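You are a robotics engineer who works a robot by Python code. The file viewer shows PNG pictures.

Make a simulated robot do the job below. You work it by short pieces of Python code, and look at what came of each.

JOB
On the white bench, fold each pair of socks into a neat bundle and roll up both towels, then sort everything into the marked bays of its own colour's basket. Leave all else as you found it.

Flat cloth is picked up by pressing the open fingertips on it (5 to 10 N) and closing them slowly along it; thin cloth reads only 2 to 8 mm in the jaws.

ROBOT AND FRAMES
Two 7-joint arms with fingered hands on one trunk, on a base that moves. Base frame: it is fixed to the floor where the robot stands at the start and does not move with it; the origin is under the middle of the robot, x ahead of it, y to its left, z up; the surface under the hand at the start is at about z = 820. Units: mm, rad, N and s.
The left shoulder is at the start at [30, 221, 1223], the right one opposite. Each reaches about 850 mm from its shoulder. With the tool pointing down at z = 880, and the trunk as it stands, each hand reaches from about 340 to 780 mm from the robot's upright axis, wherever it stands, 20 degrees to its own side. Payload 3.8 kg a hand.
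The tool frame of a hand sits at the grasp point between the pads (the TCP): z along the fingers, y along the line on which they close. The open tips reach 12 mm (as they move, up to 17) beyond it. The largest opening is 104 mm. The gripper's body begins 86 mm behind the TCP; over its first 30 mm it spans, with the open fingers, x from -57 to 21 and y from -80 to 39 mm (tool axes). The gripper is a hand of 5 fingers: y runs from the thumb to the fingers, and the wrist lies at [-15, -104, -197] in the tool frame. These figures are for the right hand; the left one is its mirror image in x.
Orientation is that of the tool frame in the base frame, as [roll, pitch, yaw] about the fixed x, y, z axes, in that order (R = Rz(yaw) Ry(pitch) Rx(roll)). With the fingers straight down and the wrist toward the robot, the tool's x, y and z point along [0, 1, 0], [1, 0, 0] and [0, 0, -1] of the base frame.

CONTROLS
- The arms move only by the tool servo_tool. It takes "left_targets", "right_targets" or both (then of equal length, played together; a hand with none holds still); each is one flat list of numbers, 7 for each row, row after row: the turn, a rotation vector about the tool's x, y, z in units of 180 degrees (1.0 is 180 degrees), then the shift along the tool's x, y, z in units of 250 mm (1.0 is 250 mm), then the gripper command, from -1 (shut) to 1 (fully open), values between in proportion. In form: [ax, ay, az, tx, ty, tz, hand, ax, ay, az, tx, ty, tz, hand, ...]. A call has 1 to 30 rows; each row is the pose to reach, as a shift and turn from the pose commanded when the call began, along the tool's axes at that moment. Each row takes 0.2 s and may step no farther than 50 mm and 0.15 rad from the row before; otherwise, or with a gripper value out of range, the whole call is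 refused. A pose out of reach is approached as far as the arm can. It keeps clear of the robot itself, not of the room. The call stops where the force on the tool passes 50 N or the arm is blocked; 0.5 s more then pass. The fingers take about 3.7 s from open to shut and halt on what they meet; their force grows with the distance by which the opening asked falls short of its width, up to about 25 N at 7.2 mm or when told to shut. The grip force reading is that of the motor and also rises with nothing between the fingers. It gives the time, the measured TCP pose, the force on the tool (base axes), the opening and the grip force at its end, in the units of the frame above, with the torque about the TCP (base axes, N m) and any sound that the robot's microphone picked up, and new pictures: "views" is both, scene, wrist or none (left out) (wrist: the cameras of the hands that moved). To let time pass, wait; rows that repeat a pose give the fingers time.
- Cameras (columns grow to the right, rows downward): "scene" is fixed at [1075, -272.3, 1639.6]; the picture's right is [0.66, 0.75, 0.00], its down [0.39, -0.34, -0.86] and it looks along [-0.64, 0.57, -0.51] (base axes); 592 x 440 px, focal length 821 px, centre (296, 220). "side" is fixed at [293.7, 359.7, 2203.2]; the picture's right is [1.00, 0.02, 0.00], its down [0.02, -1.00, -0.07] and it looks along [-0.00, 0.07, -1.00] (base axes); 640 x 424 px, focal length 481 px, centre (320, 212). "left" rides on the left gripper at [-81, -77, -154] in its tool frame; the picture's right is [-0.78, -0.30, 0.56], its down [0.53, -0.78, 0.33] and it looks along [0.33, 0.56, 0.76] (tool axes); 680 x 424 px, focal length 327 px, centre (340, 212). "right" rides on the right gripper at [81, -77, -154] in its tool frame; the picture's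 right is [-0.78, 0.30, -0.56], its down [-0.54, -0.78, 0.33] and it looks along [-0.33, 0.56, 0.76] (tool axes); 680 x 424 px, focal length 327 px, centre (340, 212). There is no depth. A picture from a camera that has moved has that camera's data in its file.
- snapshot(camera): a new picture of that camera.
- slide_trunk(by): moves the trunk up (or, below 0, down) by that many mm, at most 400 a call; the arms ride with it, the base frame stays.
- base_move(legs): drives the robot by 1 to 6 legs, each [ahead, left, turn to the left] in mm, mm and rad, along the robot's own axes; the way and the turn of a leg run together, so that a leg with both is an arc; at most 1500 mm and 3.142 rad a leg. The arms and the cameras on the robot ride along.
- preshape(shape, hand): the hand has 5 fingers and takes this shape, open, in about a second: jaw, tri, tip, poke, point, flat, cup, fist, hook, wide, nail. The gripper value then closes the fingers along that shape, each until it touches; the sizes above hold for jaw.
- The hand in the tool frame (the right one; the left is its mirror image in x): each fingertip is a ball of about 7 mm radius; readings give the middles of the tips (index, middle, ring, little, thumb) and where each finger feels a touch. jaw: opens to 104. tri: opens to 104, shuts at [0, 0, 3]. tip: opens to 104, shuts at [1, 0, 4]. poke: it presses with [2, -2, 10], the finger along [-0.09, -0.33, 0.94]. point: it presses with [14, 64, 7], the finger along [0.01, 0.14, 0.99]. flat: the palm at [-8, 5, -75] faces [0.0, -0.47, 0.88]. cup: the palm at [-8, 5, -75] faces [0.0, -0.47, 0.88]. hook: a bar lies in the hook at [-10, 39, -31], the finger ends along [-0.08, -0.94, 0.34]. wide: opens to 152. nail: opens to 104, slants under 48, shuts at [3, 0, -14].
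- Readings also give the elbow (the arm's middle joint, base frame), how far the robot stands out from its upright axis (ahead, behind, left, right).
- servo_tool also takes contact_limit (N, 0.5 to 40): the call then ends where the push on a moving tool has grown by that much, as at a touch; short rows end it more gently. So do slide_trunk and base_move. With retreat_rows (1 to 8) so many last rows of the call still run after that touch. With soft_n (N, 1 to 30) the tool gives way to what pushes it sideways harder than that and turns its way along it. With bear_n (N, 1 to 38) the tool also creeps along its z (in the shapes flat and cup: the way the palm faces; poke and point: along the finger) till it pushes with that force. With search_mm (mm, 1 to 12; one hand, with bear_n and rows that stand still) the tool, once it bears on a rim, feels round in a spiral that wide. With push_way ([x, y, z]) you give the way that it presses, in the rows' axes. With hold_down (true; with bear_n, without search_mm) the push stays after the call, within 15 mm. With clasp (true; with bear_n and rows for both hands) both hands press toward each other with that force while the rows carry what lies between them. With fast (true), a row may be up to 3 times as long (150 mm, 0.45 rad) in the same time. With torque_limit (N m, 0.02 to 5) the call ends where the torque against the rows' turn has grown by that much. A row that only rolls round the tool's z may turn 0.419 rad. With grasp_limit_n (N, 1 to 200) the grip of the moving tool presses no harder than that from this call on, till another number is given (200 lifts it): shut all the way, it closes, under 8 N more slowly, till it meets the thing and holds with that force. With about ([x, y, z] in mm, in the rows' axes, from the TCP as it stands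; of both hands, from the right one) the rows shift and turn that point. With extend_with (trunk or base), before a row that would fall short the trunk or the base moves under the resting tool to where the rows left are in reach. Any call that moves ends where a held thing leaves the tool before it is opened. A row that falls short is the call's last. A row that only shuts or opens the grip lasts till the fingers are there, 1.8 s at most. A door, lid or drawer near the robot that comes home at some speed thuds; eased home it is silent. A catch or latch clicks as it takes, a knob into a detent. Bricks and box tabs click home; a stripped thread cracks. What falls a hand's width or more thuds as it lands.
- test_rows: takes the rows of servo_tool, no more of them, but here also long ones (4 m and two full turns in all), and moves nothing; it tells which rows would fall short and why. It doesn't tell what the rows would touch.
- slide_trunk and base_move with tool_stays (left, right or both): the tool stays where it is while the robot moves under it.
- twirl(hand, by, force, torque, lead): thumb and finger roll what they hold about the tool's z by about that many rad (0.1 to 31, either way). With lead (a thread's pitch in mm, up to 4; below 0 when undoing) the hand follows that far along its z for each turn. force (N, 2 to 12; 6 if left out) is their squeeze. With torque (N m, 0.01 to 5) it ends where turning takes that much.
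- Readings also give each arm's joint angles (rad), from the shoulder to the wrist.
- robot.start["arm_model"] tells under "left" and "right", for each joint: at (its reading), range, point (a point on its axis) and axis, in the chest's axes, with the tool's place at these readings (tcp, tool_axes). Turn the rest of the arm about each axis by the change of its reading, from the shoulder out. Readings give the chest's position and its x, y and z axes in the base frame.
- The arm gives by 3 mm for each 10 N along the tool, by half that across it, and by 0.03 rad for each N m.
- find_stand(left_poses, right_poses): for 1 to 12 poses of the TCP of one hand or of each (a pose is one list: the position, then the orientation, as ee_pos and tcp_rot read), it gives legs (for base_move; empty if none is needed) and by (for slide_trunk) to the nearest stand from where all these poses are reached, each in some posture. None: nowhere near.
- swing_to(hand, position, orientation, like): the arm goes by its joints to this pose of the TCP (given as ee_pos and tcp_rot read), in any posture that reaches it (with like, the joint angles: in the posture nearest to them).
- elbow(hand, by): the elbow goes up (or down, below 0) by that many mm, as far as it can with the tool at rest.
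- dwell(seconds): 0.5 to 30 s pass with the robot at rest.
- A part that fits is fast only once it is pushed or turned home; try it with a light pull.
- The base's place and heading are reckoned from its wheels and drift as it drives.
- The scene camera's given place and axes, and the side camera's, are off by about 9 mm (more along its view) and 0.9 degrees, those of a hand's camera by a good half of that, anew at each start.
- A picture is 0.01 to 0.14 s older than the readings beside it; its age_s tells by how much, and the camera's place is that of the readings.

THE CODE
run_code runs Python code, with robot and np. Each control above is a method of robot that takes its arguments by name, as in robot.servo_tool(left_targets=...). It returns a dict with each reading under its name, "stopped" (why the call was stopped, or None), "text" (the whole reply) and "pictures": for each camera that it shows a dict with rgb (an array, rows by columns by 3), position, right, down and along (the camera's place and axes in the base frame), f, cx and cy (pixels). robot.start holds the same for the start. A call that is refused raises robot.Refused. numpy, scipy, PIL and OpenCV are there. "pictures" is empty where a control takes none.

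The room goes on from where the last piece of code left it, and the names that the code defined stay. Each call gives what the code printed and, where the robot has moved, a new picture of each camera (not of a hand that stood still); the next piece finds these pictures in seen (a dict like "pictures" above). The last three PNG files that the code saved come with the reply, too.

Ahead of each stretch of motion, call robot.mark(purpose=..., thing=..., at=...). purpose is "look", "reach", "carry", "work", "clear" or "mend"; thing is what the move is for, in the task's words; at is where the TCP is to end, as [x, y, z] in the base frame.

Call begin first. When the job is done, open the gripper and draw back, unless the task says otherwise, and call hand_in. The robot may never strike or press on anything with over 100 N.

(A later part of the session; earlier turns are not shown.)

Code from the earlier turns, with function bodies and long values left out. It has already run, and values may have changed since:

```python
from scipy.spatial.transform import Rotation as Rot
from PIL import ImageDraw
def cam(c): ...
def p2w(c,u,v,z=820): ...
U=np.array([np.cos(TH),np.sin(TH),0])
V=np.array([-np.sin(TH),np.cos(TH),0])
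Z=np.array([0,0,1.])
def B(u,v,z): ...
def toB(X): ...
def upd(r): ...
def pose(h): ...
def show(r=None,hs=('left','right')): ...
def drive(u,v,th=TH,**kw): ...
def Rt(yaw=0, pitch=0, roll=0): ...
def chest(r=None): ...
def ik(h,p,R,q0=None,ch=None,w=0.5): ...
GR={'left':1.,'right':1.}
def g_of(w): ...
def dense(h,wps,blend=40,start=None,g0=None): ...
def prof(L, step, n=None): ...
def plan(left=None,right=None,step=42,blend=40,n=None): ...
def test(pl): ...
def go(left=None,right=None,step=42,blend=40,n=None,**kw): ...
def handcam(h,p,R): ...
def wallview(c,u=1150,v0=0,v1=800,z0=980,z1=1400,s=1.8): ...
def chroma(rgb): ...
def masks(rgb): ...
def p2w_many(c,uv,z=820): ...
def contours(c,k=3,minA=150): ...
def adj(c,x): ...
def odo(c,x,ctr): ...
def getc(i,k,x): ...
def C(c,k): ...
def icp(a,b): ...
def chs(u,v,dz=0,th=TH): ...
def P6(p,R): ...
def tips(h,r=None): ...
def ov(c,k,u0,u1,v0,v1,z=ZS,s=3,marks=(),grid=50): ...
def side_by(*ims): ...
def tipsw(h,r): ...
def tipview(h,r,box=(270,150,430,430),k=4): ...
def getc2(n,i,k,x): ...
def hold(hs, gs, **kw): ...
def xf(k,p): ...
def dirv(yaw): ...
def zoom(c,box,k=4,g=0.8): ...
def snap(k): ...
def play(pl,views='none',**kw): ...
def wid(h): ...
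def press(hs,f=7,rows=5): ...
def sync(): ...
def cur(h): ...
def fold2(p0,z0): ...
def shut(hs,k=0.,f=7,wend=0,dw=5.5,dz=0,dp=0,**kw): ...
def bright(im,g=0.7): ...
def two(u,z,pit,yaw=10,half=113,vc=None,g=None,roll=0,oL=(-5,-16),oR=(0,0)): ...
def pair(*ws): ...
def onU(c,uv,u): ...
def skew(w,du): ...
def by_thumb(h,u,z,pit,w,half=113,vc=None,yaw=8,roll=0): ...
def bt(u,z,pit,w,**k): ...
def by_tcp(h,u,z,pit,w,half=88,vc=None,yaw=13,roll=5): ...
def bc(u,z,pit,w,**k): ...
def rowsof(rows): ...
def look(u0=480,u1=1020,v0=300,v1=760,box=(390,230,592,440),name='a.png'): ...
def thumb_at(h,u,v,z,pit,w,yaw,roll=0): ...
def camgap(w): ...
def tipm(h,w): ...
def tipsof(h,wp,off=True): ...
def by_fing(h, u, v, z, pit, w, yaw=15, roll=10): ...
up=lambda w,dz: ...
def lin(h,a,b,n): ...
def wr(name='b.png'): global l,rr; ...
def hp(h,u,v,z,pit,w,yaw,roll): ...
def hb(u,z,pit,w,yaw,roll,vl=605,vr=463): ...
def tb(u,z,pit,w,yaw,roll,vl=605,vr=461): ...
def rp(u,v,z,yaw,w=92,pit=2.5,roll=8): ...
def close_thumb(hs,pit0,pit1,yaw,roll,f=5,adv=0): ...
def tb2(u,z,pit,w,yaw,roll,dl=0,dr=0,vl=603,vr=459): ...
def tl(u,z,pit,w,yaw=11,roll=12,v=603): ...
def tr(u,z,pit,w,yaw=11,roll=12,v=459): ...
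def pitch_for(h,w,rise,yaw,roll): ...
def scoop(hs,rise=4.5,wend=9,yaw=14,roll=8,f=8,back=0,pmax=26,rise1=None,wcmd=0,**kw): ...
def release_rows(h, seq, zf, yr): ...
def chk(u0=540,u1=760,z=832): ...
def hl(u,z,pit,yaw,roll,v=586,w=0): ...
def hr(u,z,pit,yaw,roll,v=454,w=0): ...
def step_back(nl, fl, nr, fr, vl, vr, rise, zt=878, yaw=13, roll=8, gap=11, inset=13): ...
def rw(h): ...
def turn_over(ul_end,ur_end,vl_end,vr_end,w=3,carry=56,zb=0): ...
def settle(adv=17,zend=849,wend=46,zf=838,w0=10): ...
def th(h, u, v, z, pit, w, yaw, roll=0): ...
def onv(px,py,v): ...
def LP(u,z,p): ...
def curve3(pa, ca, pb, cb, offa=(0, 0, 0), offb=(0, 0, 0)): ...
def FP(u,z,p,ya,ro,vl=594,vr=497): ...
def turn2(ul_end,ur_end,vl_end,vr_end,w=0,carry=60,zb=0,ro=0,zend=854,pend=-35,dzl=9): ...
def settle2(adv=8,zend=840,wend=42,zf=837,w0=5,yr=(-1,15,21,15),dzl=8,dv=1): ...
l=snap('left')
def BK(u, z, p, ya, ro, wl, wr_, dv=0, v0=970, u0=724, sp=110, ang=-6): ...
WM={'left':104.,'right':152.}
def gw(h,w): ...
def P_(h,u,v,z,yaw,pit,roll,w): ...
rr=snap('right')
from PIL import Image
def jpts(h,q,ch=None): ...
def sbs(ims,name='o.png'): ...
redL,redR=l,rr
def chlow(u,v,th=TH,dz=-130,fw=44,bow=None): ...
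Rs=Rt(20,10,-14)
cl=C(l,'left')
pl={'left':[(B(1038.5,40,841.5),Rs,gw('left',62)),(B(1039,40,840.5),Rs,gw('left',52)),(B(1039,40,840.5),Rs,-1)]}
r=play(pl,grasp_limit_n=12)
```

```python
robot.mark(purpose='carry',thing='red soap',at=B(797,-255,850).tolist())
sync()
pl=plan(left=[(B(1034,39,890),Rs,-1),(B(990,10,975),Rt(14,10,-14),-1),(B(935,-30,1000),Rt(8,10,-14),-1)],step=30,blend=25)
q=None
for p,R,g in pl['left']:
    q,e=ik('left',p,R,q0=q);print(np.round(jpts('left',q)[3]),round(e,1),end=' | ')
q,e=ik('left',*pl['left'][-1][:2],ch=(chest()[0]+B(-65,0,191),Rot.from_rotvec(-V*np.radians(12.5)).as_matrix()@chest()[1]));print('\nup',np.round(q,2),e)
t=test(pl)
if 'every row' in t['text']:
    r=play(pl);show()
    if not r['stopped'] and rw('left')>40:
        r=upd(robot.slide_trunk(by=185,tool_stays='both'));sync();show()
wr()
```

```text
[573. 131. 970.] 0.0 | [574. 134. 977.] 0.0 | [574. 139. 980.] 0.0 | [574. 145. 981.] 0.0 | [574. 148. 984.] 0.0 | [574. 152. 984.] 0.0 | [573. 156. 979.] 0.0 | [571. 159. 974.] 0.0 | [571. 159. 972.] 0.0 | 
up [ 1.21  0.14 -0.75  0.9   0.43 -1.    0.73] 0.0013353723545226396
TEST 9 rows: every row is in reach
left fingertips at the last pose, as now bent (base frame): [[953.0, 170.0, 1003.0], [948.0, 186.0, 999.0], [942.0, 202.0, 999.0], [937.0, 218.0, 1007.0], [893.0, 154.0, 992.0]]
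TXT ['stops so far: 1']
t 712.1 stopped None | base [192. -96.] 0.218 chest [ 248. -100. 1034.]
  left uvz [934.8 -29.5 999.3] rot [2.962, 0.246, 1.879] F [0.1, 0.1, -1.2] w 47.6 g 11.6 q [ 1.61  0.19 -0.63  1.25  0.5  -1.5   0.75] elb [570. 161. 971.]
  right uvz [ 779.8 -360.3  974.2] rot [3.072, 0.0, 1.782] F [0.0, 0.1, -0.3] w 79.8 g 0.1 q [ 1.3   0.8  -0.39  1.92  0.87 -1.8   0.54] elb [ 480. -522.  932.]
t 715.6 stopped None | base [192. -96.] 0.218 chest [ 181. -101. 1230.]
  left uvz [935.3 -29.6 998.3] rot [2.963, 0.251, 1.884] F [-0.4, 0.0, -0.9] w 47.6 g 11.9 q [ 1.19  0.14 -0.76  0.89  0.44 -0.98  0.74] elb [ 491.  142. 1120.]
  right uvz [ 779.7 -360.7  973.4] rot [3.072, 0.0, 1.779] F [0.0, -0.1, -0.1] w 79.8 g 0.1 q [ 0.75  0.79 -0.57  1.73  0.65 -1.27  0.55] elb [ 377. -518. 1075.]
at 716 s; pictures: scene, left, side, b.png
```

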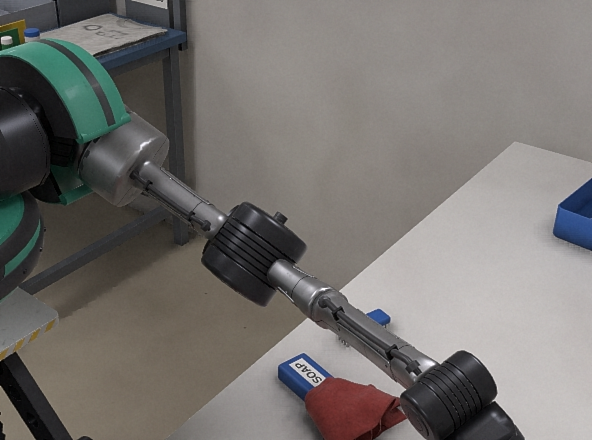

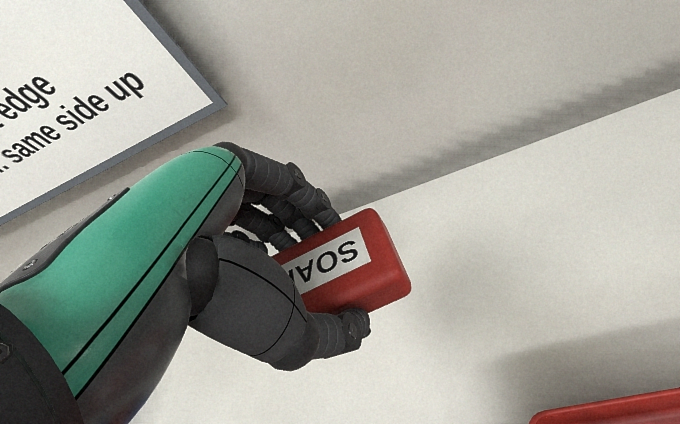

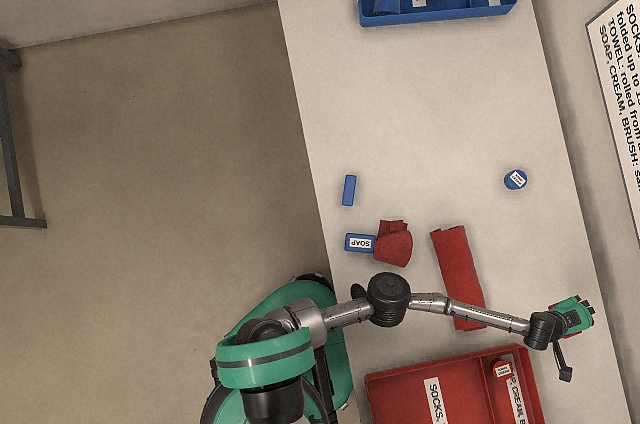

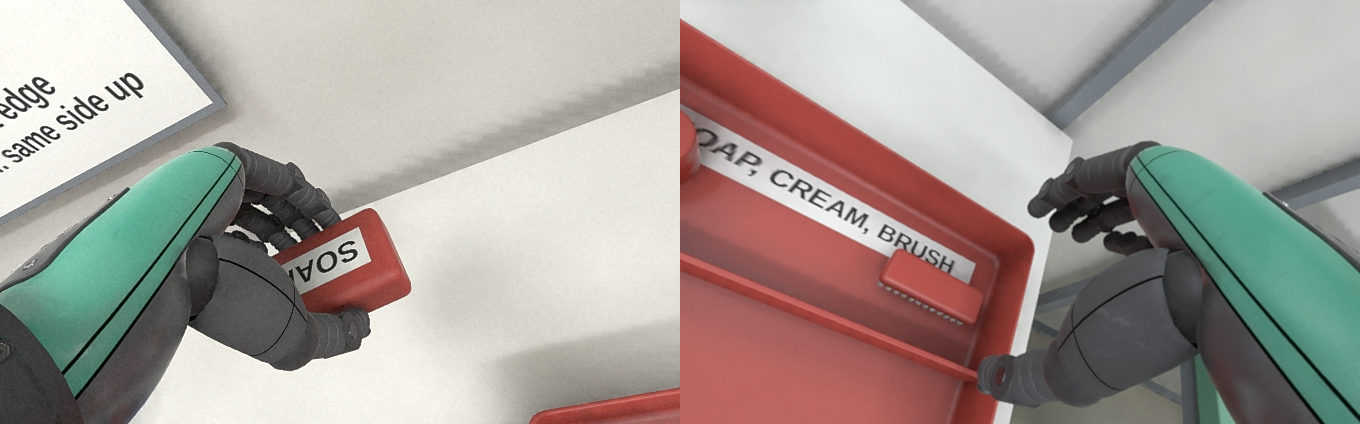

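```python
Rp=Rt(0.5,10,-14)
pl=plan(left=[(B(850,-170,975),Rt(4,10,-14),-1),(B(800,-263,945),Rp,-1),(B(800,-263,900),Rp,-1)],right=[(B(660,-420,990),Rt(10,4,0),gw('right',80))],step=34,blend=25)
print([camgap((a,b)).tolist() for a,b in zip(pl['left'],pl['right'])])
t=test(pl)
if 'every row' in t['text']:
    r=play(pl);show()
wr();T=tips('left');print(np.round(T))
ov(l,'left',700,920,-450,-100,z=834,s=3,grid=20,marks=[t[:2] for t in T]).save('o.png')
```

```text
[[143.0, 185.0, 27.0], [139.0, 167.0, 21.0], [135.0, 148.0, 14.0], [131.0, 130.0, 8.0], [127.0, 111.0, 2.0], [124.0, 93.0, -6.0], [122.0, 76.0, -17.0], [119.0, 58.0, -27.0], [120.0, 45.0, -42.0], [130.0, 47.0, -70.0], [135.0, 50.0, -85.0]]
TEST 11 rows: every row is in reach
left fingertips at the last pose, as now bent (base frame): [[868.0, -90.0, 904.0], [865.0, -74.0, 900.0], [862.0, -56.0, 900.0], [859.0, -40.0, 908.0], [806.0, -97.0, 892.0]]
right fingertips at the last pose, as now bent (base frame): [[774.0, -249.0, 990.0], [780.0, -265.0, 990.0], [786.0, -280.0, 994.0], [789.0, -295.0, 1007.0], [688.0, -290.0, 984.0]]
TXT ['stops so far: 1']
t 718.5 stopped None | base [192. -96.] 0.218 chest [ 180. -101. 1230.]
  left uvz [ 798.8 -262.   900.3] rot [2.966, 0.237, 1.74] F [-0.3, -0.2, -1.0] w 47.6 g 11.9 q [ 1.17 -0.08 -1.37  1.01  0.35 -0.97  1.36] elb [ 479.   71. 1102.]
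  right uvz [ 659.6 -419.5  990.7] rot [3.065, -0.002, 1.955] F [0.0, 0.1, -0.3] w 79.8 g 0.1 q [ 0.13  1.45 -0.17  2.13  1.08 -0.9   0.53] elb [ 254. -610. 1190.]
[[ 831. -268.  902.]
 [ 831. -251.  900.]
 [ 832. -236.  899.]
 [ 831. -219.  907.]
 [ 769. -263.  893.]]
at 718 s; pictures: scene, right, left, side, b.png, o.png
```

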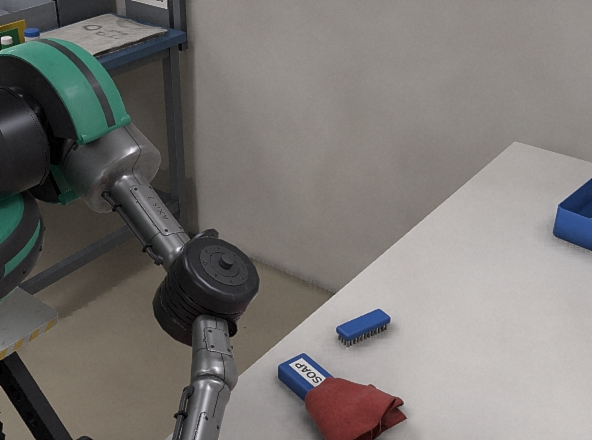

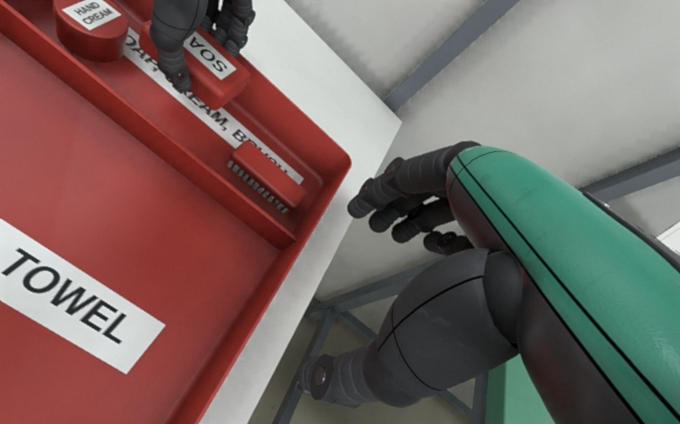

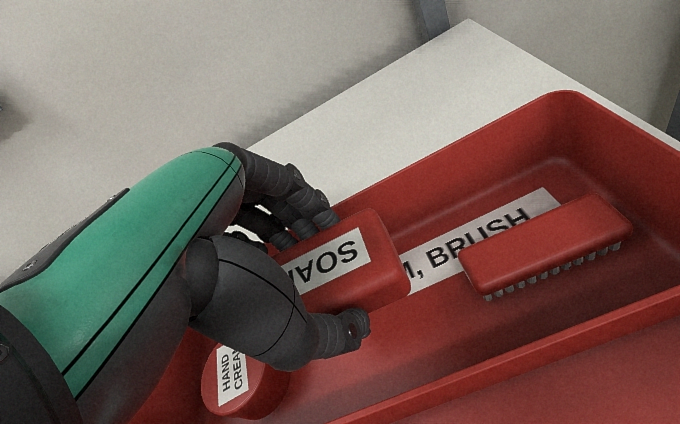

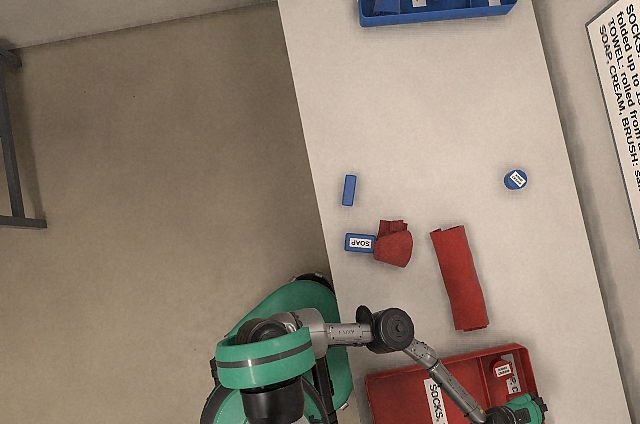

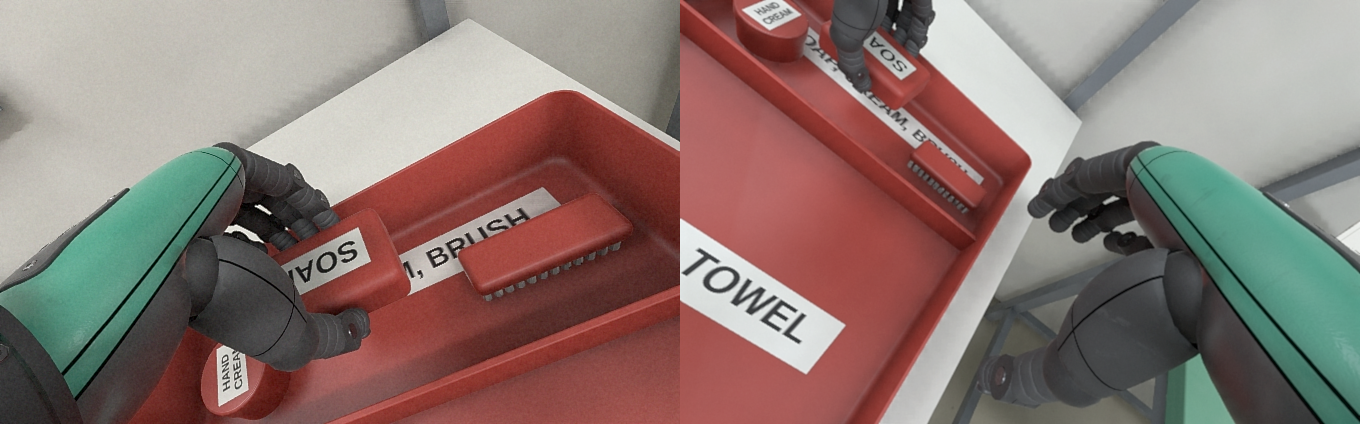

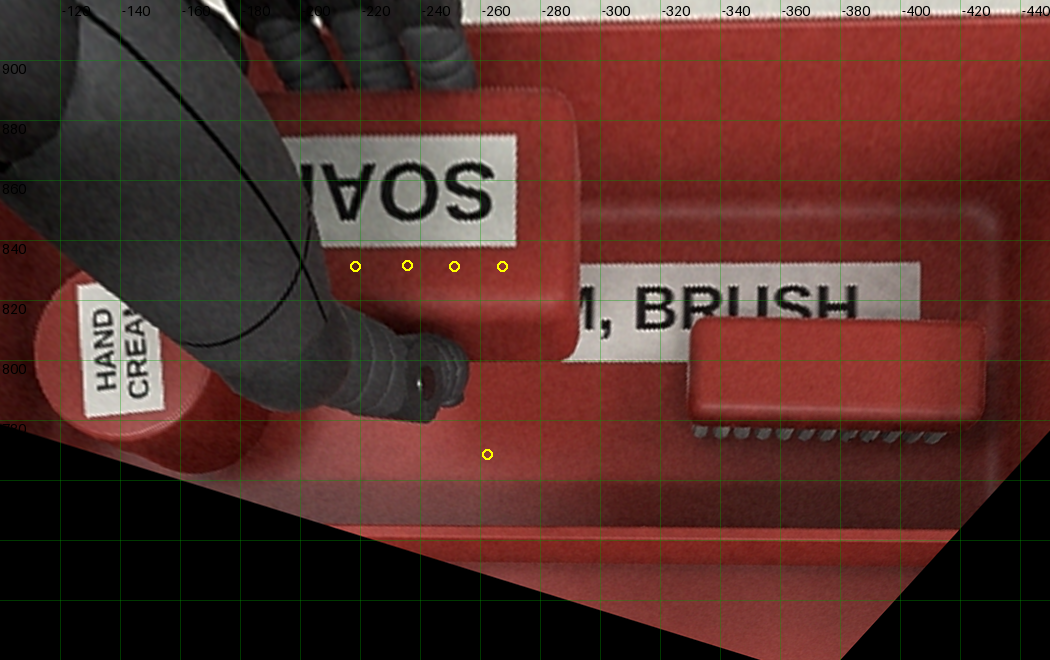

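```python
r=go(left=[(B(796,-262,866),Rp,-1)],step=14)
r=go(left=[(B(796,-262,842),Rp,-1)],step=5,contact_limit=2.5);show(hs=['left']);print(r.get('left_touch'),r['left_wrist_torque'])
wr()
```

```text
TXT ['stops so far: 1']
STOP stopped in row 6 (left hand): the force on the tool changed by as much as was asked; the commanded pose now lies on the row's line, as far along as the tool got
TXT ['stops so far: 1', "stopped in row 6 (left hand): the force on the tool changed by as much as was asked; the commanded pose now lies on the row's line, as far along as the tool got"]
t 721.5 stopped stopped in row 6 (left hand): the force on the tool changed by as much as was asked; the commanded pose now lies on the row's line, as far along as the tool got | base [192. -96.] 0.218 chest [ 180. -101. 1231.]
  left uvz [ 796.1 -261.8  846. ] rot [2.969, 0.241, 1.751] F [-0.3, 0.1, -0.2] w 47.6 g 11.9 q [ 1.13 -0.12 -1.46  0.87  0.32 -0.85  1.45] elb [ 470.   56. 1092.]
[[-5.4, 27.3, 3.2], [11.3, 26.1, 3.5], [27.1, 27.0, -0.2], [42.9, 27.5, -12.7], [0.0, -26.2, 3.9]] [-0.04, 0.02, 0.02]
at 721 s; pictures: scene, left, side, b.png
```

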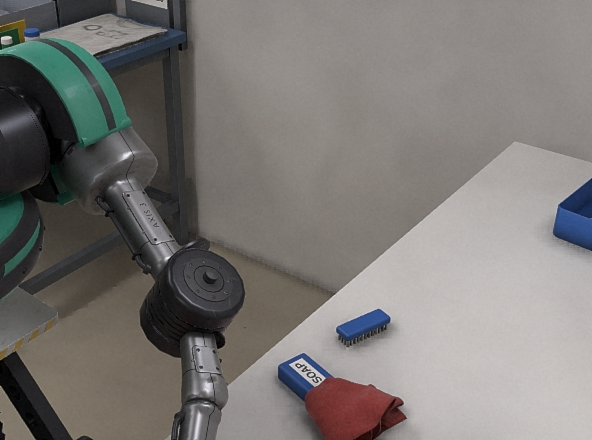

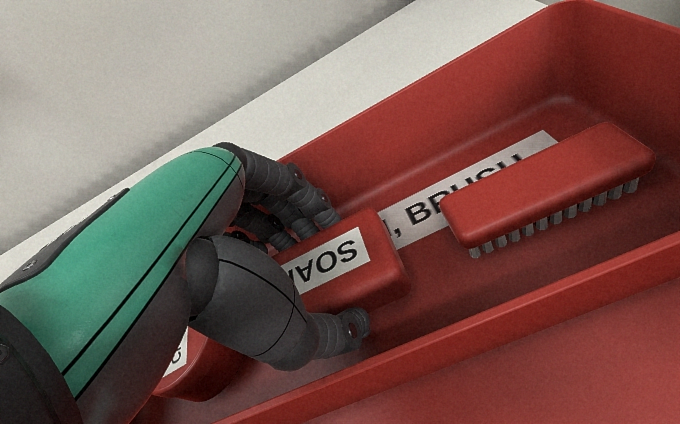

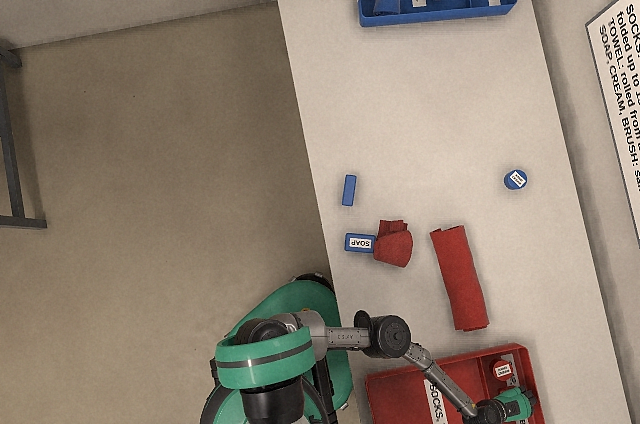

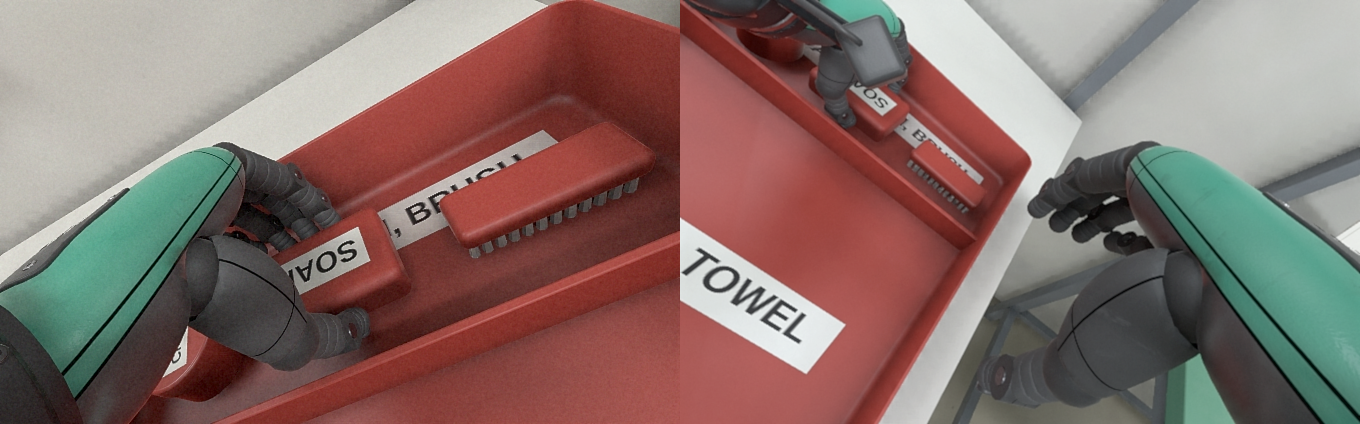

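```python
robot.mark(purpose='clear',thing='red soap',at=B(760,-190,985).tolist())
sync()
r=hold(['left'],[gw('left',60)]);print(r.get('left_touch'),rw('left'),r['left_force'])
pL,RL=pose('left')
r=go(left=[(pL+Z*60,RL,gw('left',60)),(B(775,-215,965),Rt(0,10,-10),gw('left',70)),(B(740,-50,985),Rt(-10,8,-8),gw('left',100))],step=28,blend=20);show()
wr()
sd=snap('side')
ov(sd,'side',440,860,-100,480,z=850,s=2.2,grid=20).save('o.png')
```

```text
TXT ['stops so far: 1']
None 59.6 [-0.4, 0.0, 0.2]
TXT ['stops so far: 1']
t 725.7 stopped None | base [192. -96.] 0.218 chest [ 180. -101. 1231.]
  left uvz [739.5 -50.1 985.7] rot [2.992, 0.136, 1.587] F [-0.1, 0.1, 0.0] w 100.1 g 0.0 q [ 1.31  0.73 -1.39  1.87  0.71 -1.06  1.13] elb [ 444.  295. 1158.]
  right uvz [ 659.5 -419.7  990.6] rot [3.065, -0.002, 1.955] F [0.0, 0.1, 0.0] w 79.8 g 0.1 q [ 0.14  1.45 -0.17  2.13  1.08 -0.9   0.53] elb [ 254. -610. 1190.]
at 726 s; pictures: scene, left, side, b.png, o.png
```

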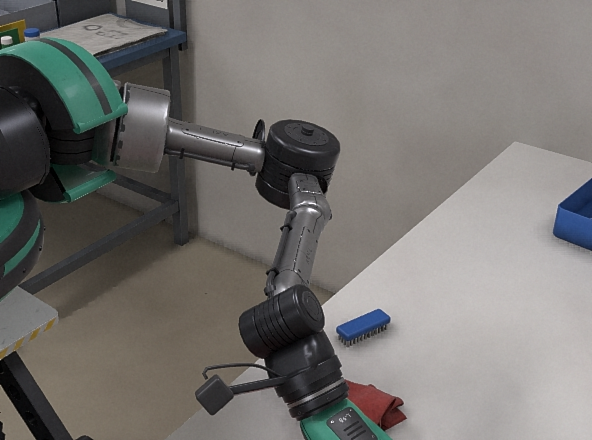

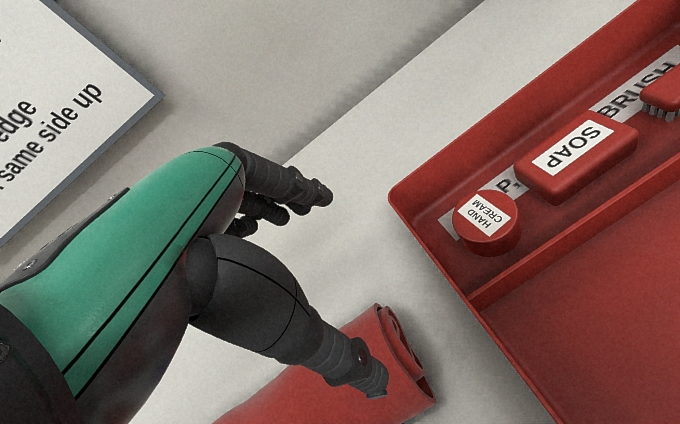

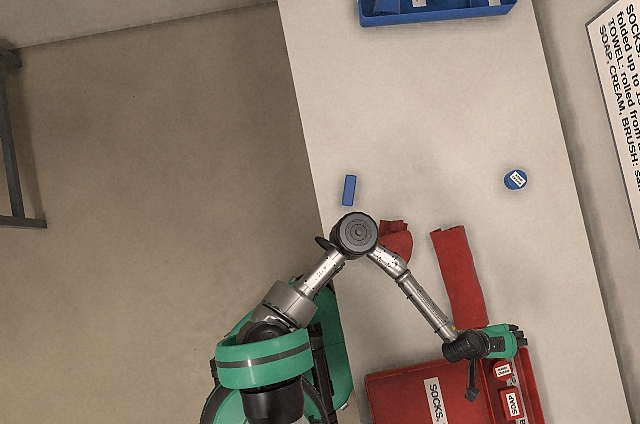

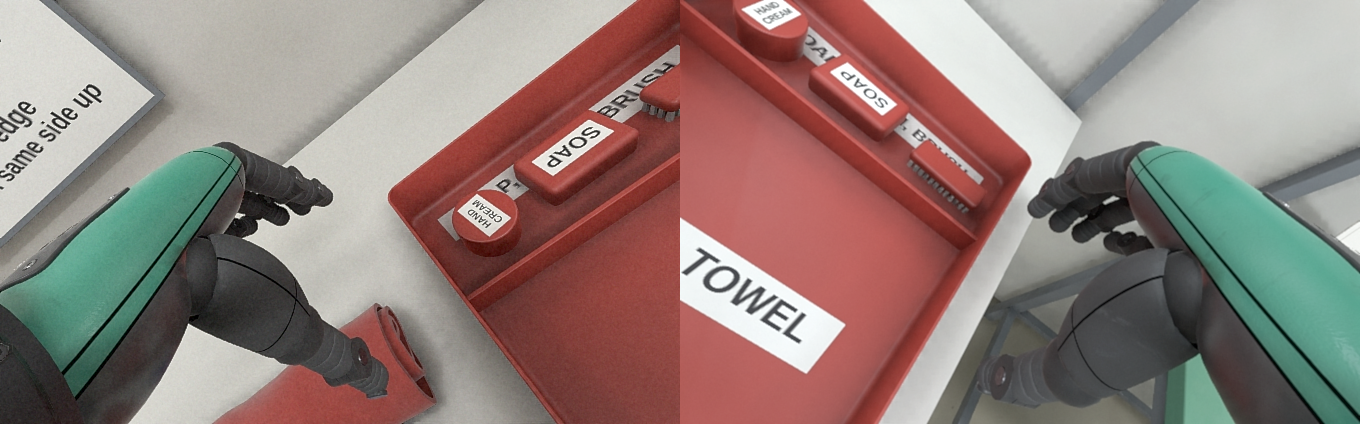

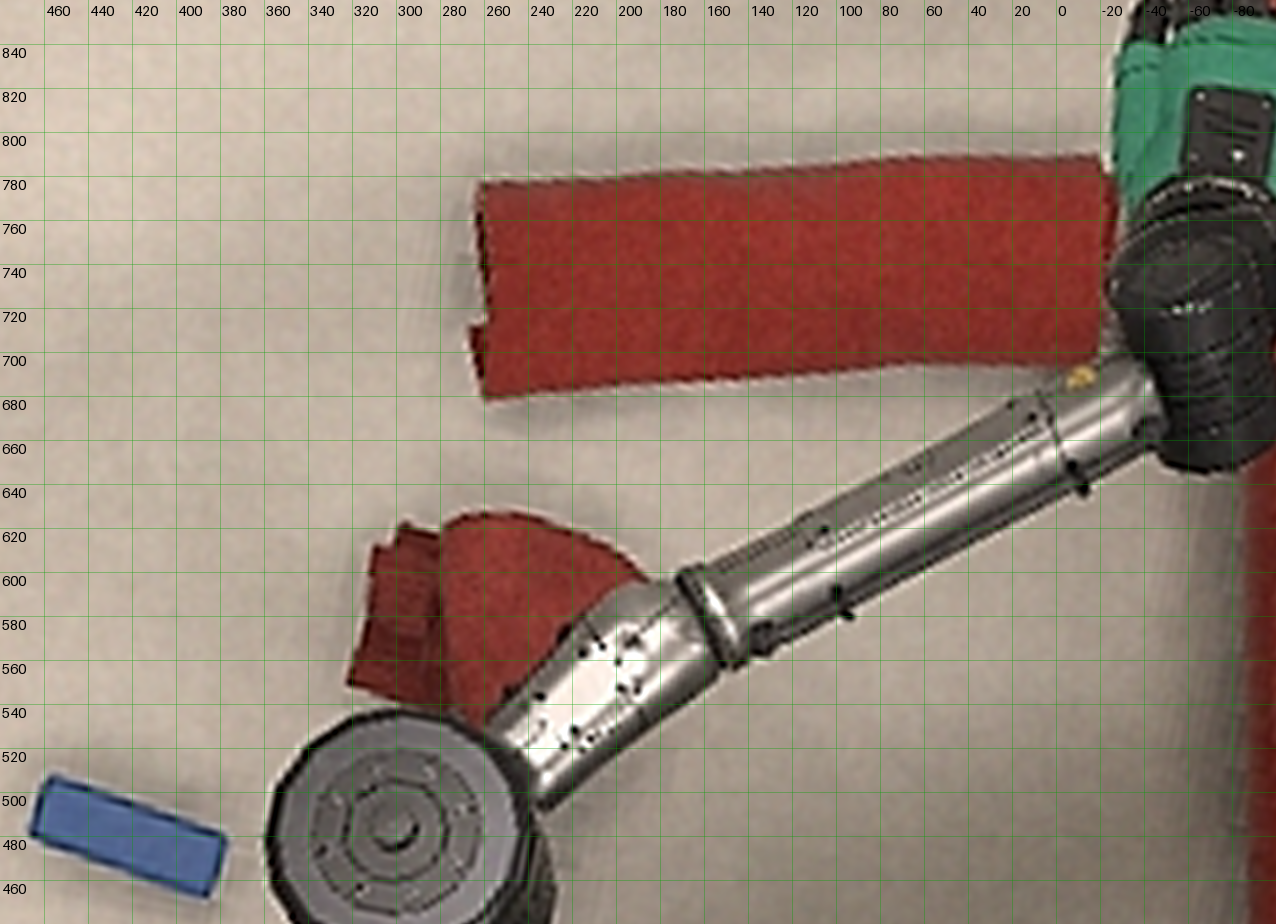

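```python
a=Image.fromarray(l['rgb'][280:424,330:470]).resize((980,1008),Image.LANCZOS)
a=Image.fromarray(np.clip((np.array(a)/255.)**0.7*255*1.1,0,255).astype(np.uint8));a.save('z.png')
a=Image.fromarray(redL['rgb'][360:424,240:400]).resize((1120,448),Image.LANCZOS);a.save('z2.png')
# cross-section on the plane v=-35
cl=C(l,'left')
def xsec(c,v,u0,u1,z0,z1,s=6):
    import cv2
    uu,zz=np.meshgrid(np.arange(u0,u1,1/s),np.arange(z1,z0,-1/s))
    P=uu[...,None]*U+v*V+zz[...,None]*Z
    p,A,f,cx,cy=cam(c);Q=(P-p)@A.T
    im=cv2.remap(c['rgb'],(Q[...,0]/Q[...,2]*f+cx).astype(np.float32),(Q[...,1]/Q[...,2]*f+cy).astype(np.float32),cv2.INTER_CUBIC)
    im=Image.fromarray(np.clip((im/255.)**0.7*255,0,255).astype(np.uint8));d=ImageDraw.Draw(im)
    for u in range(u0,u1,20): d.line([((u-u0)*s,0),((u-u0)*s,im.height)],fill=(0,160,0));d.text(((u-u0)*s+2,2),str(u),fill=(0,0,0))
    for z in range(z0,z1,10): d.line([(0,(z1-z)*s),(im.width,(z1-z)*s)],fill=(0,160,0));d.text((2,(z1-z)*s),str(z),fill=(0,0,0))
    return im
xsec(cl,-42,660,820,810,900).save('o.png')
```

```text
at 726 s; pictures: z.png, z2.png, o.png
```

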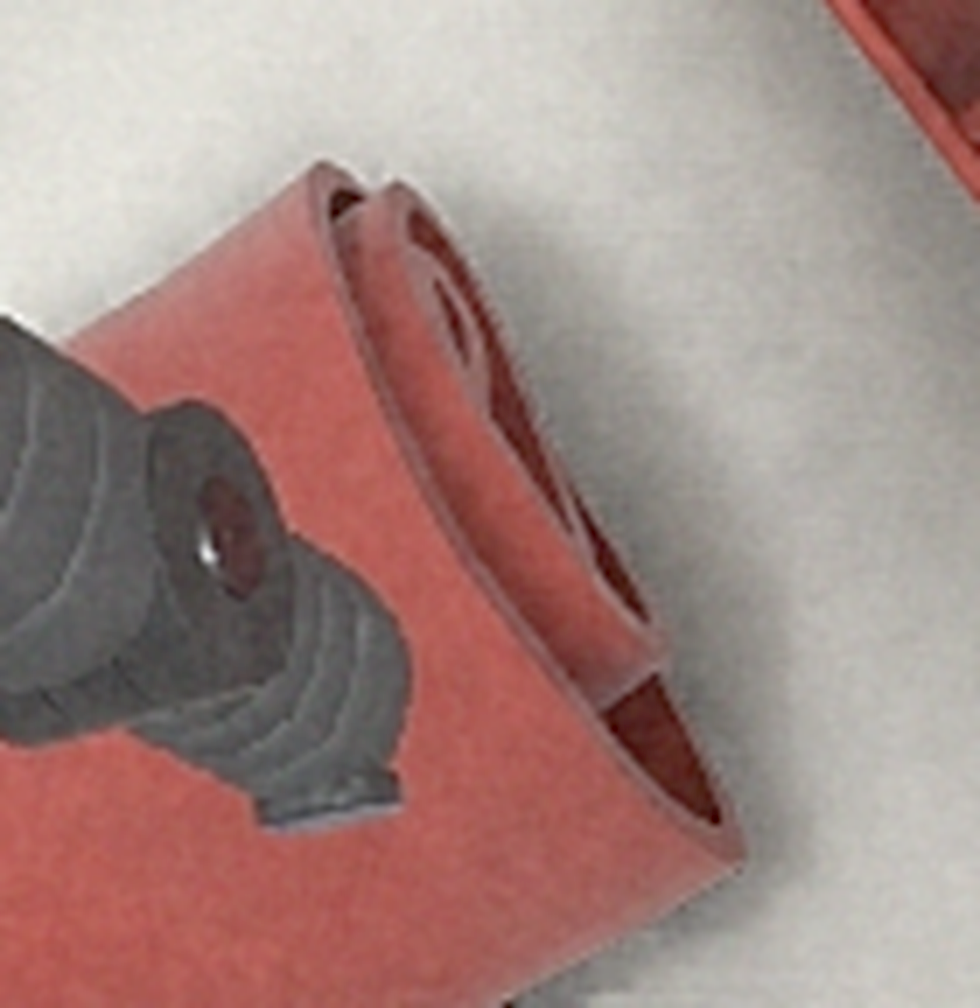

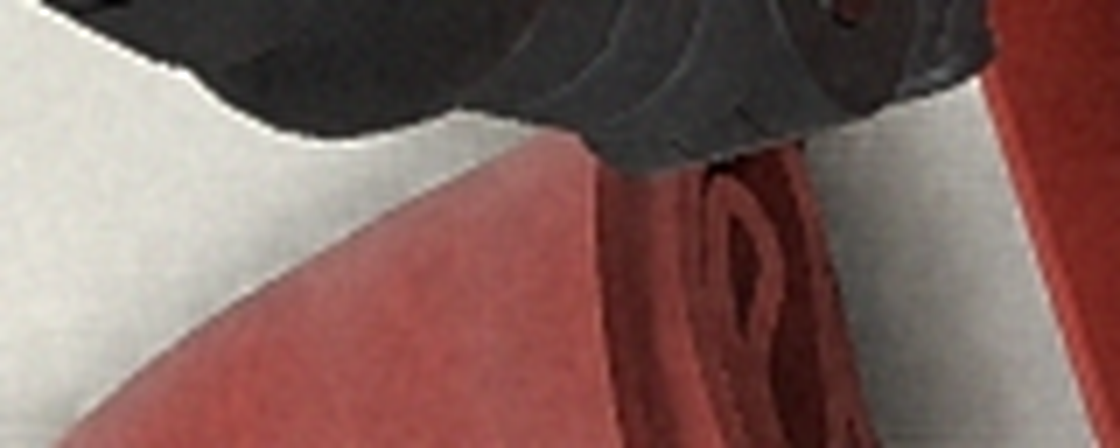

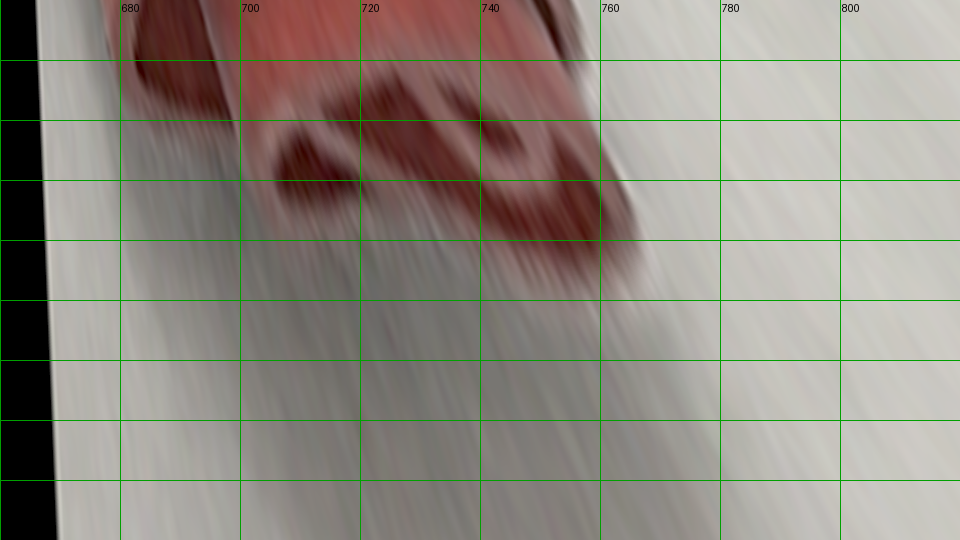

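```python
cr=C(rr,'right')
for px in [(320,310),(280,420),(500,420),(490,370),(520,360),(475,420),(330,300),(430,268)]:
    print(px,[np.round(toB(p2w(cr,*px,z))).tolist() for z in (0,400,800)])
print(np.round(toB(cr['position'])))
a=np.clip((rr['rgb']/255.)**0.7*255,0,255).astype(np.uint8);Image.fromarray(a).resize((1360,848),Image.LANCZOS).save('z.png')
ov(rr,'right',400,920,-460,-60,z=824,s=2,grid=20).save('o.png')
WM['left']=152
def RB(u,v,z,p=5,ya=13,ro=10,w=0,ang=0,sp=110,dzl=7,dul=-3,dvl=-16):
    # centre (u,v) in the right arm's frame; ang = yaw of the roll's normal
    ax=np.array([-np.sin(np.radians(ang)),np.cos(np.radians(ang))])*sp/2
    wl,wr_=(w,w) if np.isscalar(w) else w
    return ((B(u+ax[0]+dul,v+ax[1]+dvl,z+dzl),Rt(ang-ya,p,-ro),gw('left',wl)),(B(u-ax[0],v-ax[1],z),Rt(ang+ya,p,ro),gw('right',wr_)))
print(camgap(RB(738,120,830,sp=126)))
for bu,bv in [(120,-150),(100,-190),(80,-150)]:
    ch=chs(bu,bv);print(bu,bv)
    for w in [RB(590,-249,1010,sp=126),RB(575,-249,890,sp=126),RB(500,-249,850,sp=126),RB(500,-249,950,sp=126)]:
        o=[]
        for h,x in zip(('left','right'),w):
            q,e=ik(h,x[0],x[1],ch=ch,q0=[0.8,0.5,-0.7,1.8,0.5,-1.3,0.6]);o.append((np.round(q,2).tolist(),round(e,1),np.round(jpts(h,q,ch)[3]).tolist()))
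        print('  ',o)
```

```text
(320, 310) [[1137.0, -848.0, 0.0], [934.0, -672.0, 400.0], [731.0, -497.0, 800.0]]
(280, 420) [[749.0, -891.0, 0.0], [684.0, -700.0, 400.0], [619.0, -510.0, 800.0]]
(500, 420) [[1272.0, -2003.0, 0.0], [1021.0, -1419.0, 400.0], [771.0, -834.0, 800.0]]
(490, 370) [[1474.0, -1898.0, 0.0], [1152.0, -1350.0, 400.0], [829.0, -803.0, 800.0]]
(520, 360) [[1683.0, -2163.0, 0.0], [1286.0, -1522.0, 400.0], [890.0, -881.0, 800.0]]
(475, 420) [[1184.0, -1817.0, 0.0], [965.0, -1298.0, 400.0], [745.0, -780.0, 800.0]]
(330, 300) [[1199.0, -868.0, 0.0], [974.0, -686.0, 400.0], [750.0, -503.0, 800.0]]
(430, 268) [[1740.0, -1331.0, 0.0], [1324.0, -985.0, 400.0], [907.0, -638.0, 800.0]]
[ 565. -353. 1129.]
[-3. 48.  7.]
120 -150
   [([0.8, 0.28, -0.84, 2.0, 0.39, -1.57, 0.87], np.float64(0.0), [356.0, 127.0, 1030.0]), ([0.51, 0.83, -0.41, 2.19, 0.82, -1.34, 0.6], np.float64(0.0), [258.0, -585.0, 1055.0])]
   [([0.56, 0.34, -0.92, 1.94, 0.2, -1.31, 0.88], np.float64(0.0), [299.0, 142.0, 988.0]), ([0.31, 0.92, -0.57, 2.11, 0.63, -0.99, 0.66], np.float64(0.0), [217.0, -598.0, 1050.0])]
   [([0.37, 0.42, -1.01, 2.09, 0.01, -1.29, 0.98], np.float64(0.0), [248.0, 161.0, 969.0]), ([0.11, 1.11, -0.65, 2.28, 0.4, -0.83, 0.92], np.float64(0.0), [176.0, -629.0, 1083.0])]
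   [([0.55, 0.37, -0.97, 2.25, 0.18, -1.57, 0.97], np.float64(0.0), [295.0, 150.0, 988.0]), ([0.32, 1.27, -0.59, 2.46, 0.67, -0.99, 0.97], np.float64(0.0), [195.0, -650.0, 1136.0])]
100 -190
   [([0.79, 0.38, -0.77, 2.0, 0.47, -1.52, 0.79], np.float64(0.0), [329.0, 114.0, 1033.0]), ([0.63, 0.7, -0.53, 2.11, 0.72, -1.38, 0.64], np.float64(0.0), [273.0, -594.0, 1046.0])]
   [([0.55, 0.43, -0.85, 1.94, 0.29, -1.25, 0.81], np.float64(0.0), [275.0, 128.0, 995.0]), ([0.41, 0.76, -0.65, 2.04, 0.55, -1.07, 0.66], np.float64(0.0), [225.0, -604.0, 1025.0])]
   [([0.35, 0.52, -0.92, 2.11, 0.11, -1.22, 0.92], np.float64(0.0), [222.0, 150.0, 979.0]), ([0.2, 0.9, -0.7, 2.21, 0.36, -0.96, 0.85], np.float64(0.0), [175.0, -633.0, 1037.0])]
   [([0.53, 0.49, -0.86, 2.27, 0.28, -1.5, 0.92], np.float64(0.0), [266.0, 143.0, 997.0]), ([0.35, 0.95, -0.59, 2.39, 0.58, -1.21, 0.85], np.float64(0.0), [201.0, -645.0, 1060.0])]
80 -150
   [([0.88, 0.27, -0.84, 1.85, 0.44, -1.49, 0.82], np.float64(0.0), [331.0, 123.0, 1045.0]), ([0.62, 0.76, -0.46, 2.03, 0.82, -1.33, 0.53], np.float64(0.0), [245.0, -568.0, 1055.0])]
   [([0.63, 0.3, -0.9, 1.8, 0.26, -1.25, 0.82], np.float64(0.0), [277.0, 130.0, 997.0]), ([0.42, 0.82, -0.59, 1.97, 0.67, -1.01, 0.56], np.float64(0.0), [202.0, -578.0, 1038.0])]
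   [([0.44, 0.38, -0.97, 1.98, 0.09, -1.24, 0.92], np.float64(0.0), [227.0, 151.0, 974.0]), ([0.2, 0.99, -0.63, 2.15, 0.5, -0.87, 0.77], np.float64(0.0), [153.0, -610.0, 1058.0])]
   [([0.61, 0.35, -0.92, 2.13, 0.24, -1.51, 0.92], np.float64(0.0), [270.0, 144.0, 996.0]), ([0.26, 1.0, -0.43, 2.32, 0.71, -1.13, 0.72], np.float64(0.0), [165.0, -615.0, 1069.0])]
at 726 s; pictures: z.png, o.png
```

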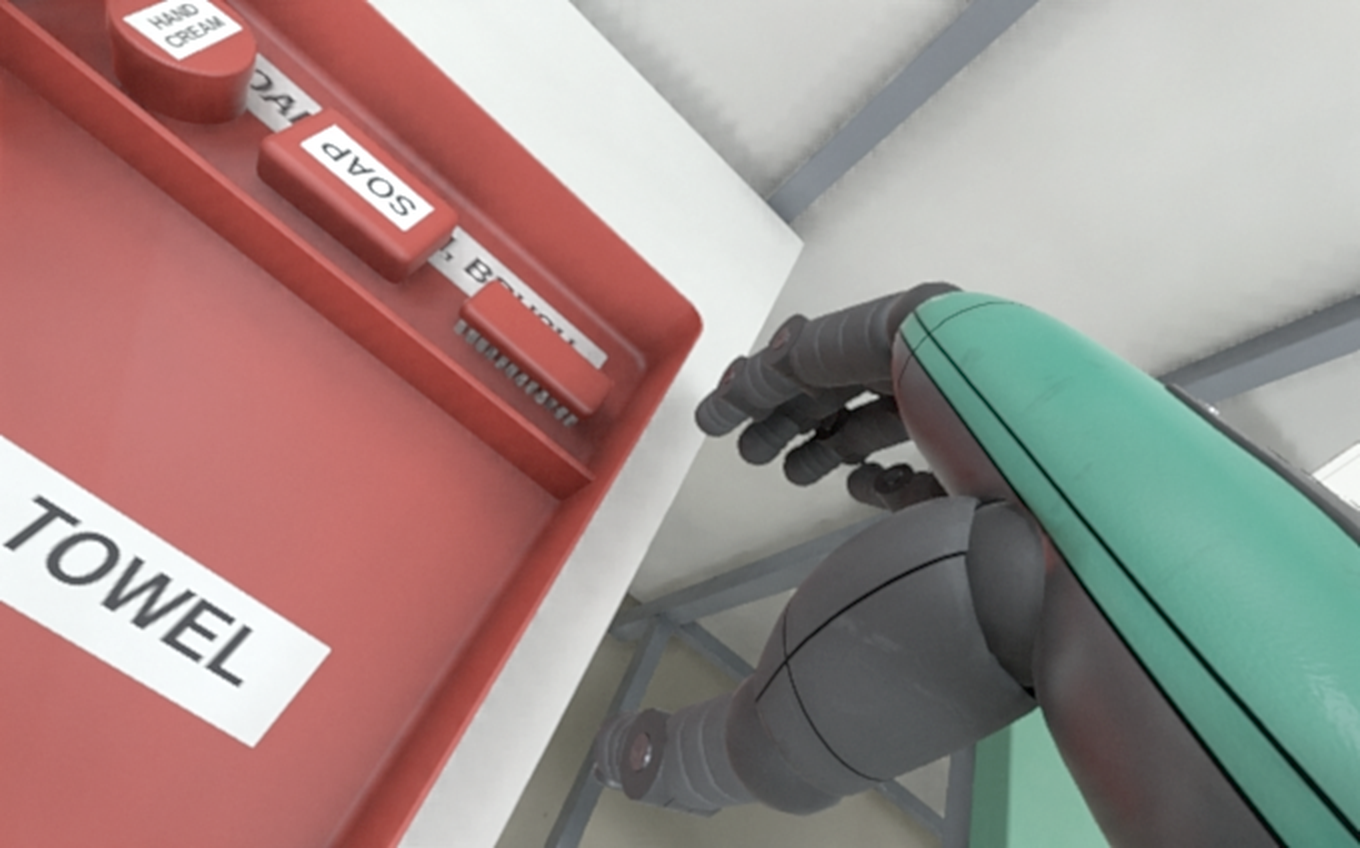

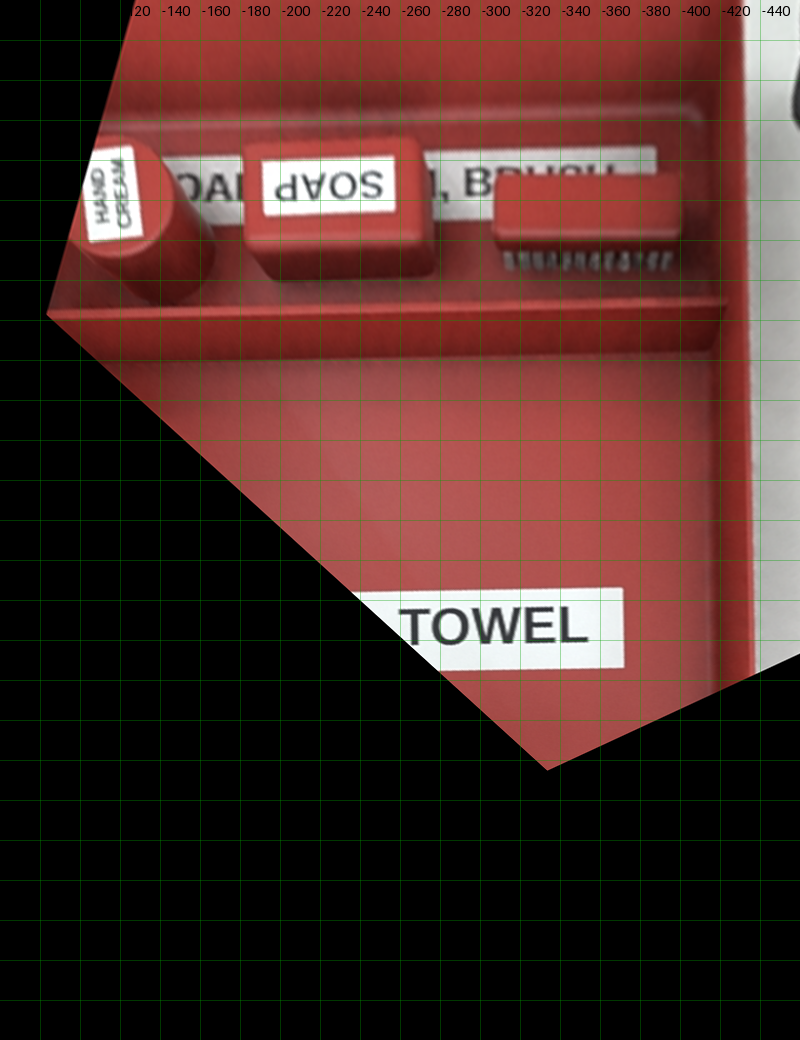

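```python
robot.mark(purpose='reach',thing='red towel roll',at=B(738,118,830).tolist())
r=drive(125,125);sync()
r=upd(robot.preshape(shape='wide',hand='left'));GR['left']=1.0;sync();show()
w=RB(728,120,925,w=130,ang=3,sp=126)
w0=RB(700,100,980,w=130,ang=3,sp=170)
pl=plan(left=[w[0]],right=[w0[1],w[1]],step=38)
print([camgap((a,b)).tolist() for a,b in zip(pl['left'],pl['right'])])
t=test(pl)
if 'every row' in t['text']:
    r=play(pl);show()
wr();TL,TR=tips('left'),tips('right');print(np.round(TL),np.round(TR))
sbs([ov(l,'left',640,840,-60,300,z=855,s=2.2,grid=20,marks=[t[:2] for t in TL]),ov(rr,'right',640,840,-60,300,z=848,s=2.2,grid=20,marks=[t[:2] for t in TR])])
```

```text
t 729.1 stopped None | base [124. 121.] 0.208 chest [ 114.  118. 1231.]
  left uvz [673.3 165.  985.6] rot [2.991, 0.137, 1.58] F [-0.5, -0.1, 0.2] w 147.9 g 0.1 q [ 1.31  0.73 -1.39  1.87  0.71 -1.06  1.13] elb [ 381.  512. 1158.]
  right uvz [ 590.4 -203.9  990.8] rot [3.065, -0.002, 1.946] F [0.1, 0.0, 0.0] w 79.8 g 0.1 q [ 0.14  1.45 -0.17  2.13  1.08 -0.9   0.53] elb [ 184. -392. 1190.]
[[69.0, 250.0, -6.0], [60.0, 224.0, -11.0], [50.0, 199.0, -16.0], [40.0, 174.0, -21.0], [30.0, 148.0, -26.0], [21.0, 123.0, -31.0], [11.0, 99.0, -32.0], [3.0, 76.0, -22.0], [-3.0, 56.0, -3.0], [-6.0, 48.0, 7.0]]
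TEST 10 rows: every row is in reach
left fingertips at the last pose, as now bent (base frame): [[751.0, 313.0, 953.0], [750.0, 331.0, 948.0], [750.0, 347.0, 949.0], [741.0, 367.0, 964.0], [588.0, 314.0, 938.0]]
right fingertips at the last pose, as now bent (base frame): [[741.0, 237.0, 926.0], [749.0, 223.0, 923.0], [757.0, 208.0, 924.0], [762.0, 192.0, 934.0], [660.0, 188.0, 918.0]]
TXT ['stops so far: 1']
t 731.9 stopped None | base [124. 121.] 0.208 chest [ 114.  119. 1231.]
  left uvz [721.4 167.6 932.5] rot [3.056, 0.176, 1.591] F [-0.6, 0.1, 0.4] w 129.3 g 0.0 q [ 1.26  0.61 -1.4   1.56  0.8  -0.91  0.98] elb [ 394.  484. 1140.]
  right uvz [731.3  58.1 925.2] rot [3.053, -0.17, 2.076] F [0.1, 0.0, -0.1] w 130.4 g 0.1 q [ 0.83  0.41 -0.74  1.48  0.65 -1.09  0.44] elb [ 359. -200. 1044.]
[[789. 151. 945.]
 [796. 166. 940.]
 [798. 183. 942.]
 [795. 202. 959.]
 [650. 181. 933.]] [[798.  83. 938.]
 [804.  67. 933.]
 [808.  50. 934.]
 [806.  30. 949.]
 [662.  37. 925.]]
at 732 s; pictures: scene, right, left, side, b.png, o.png
```

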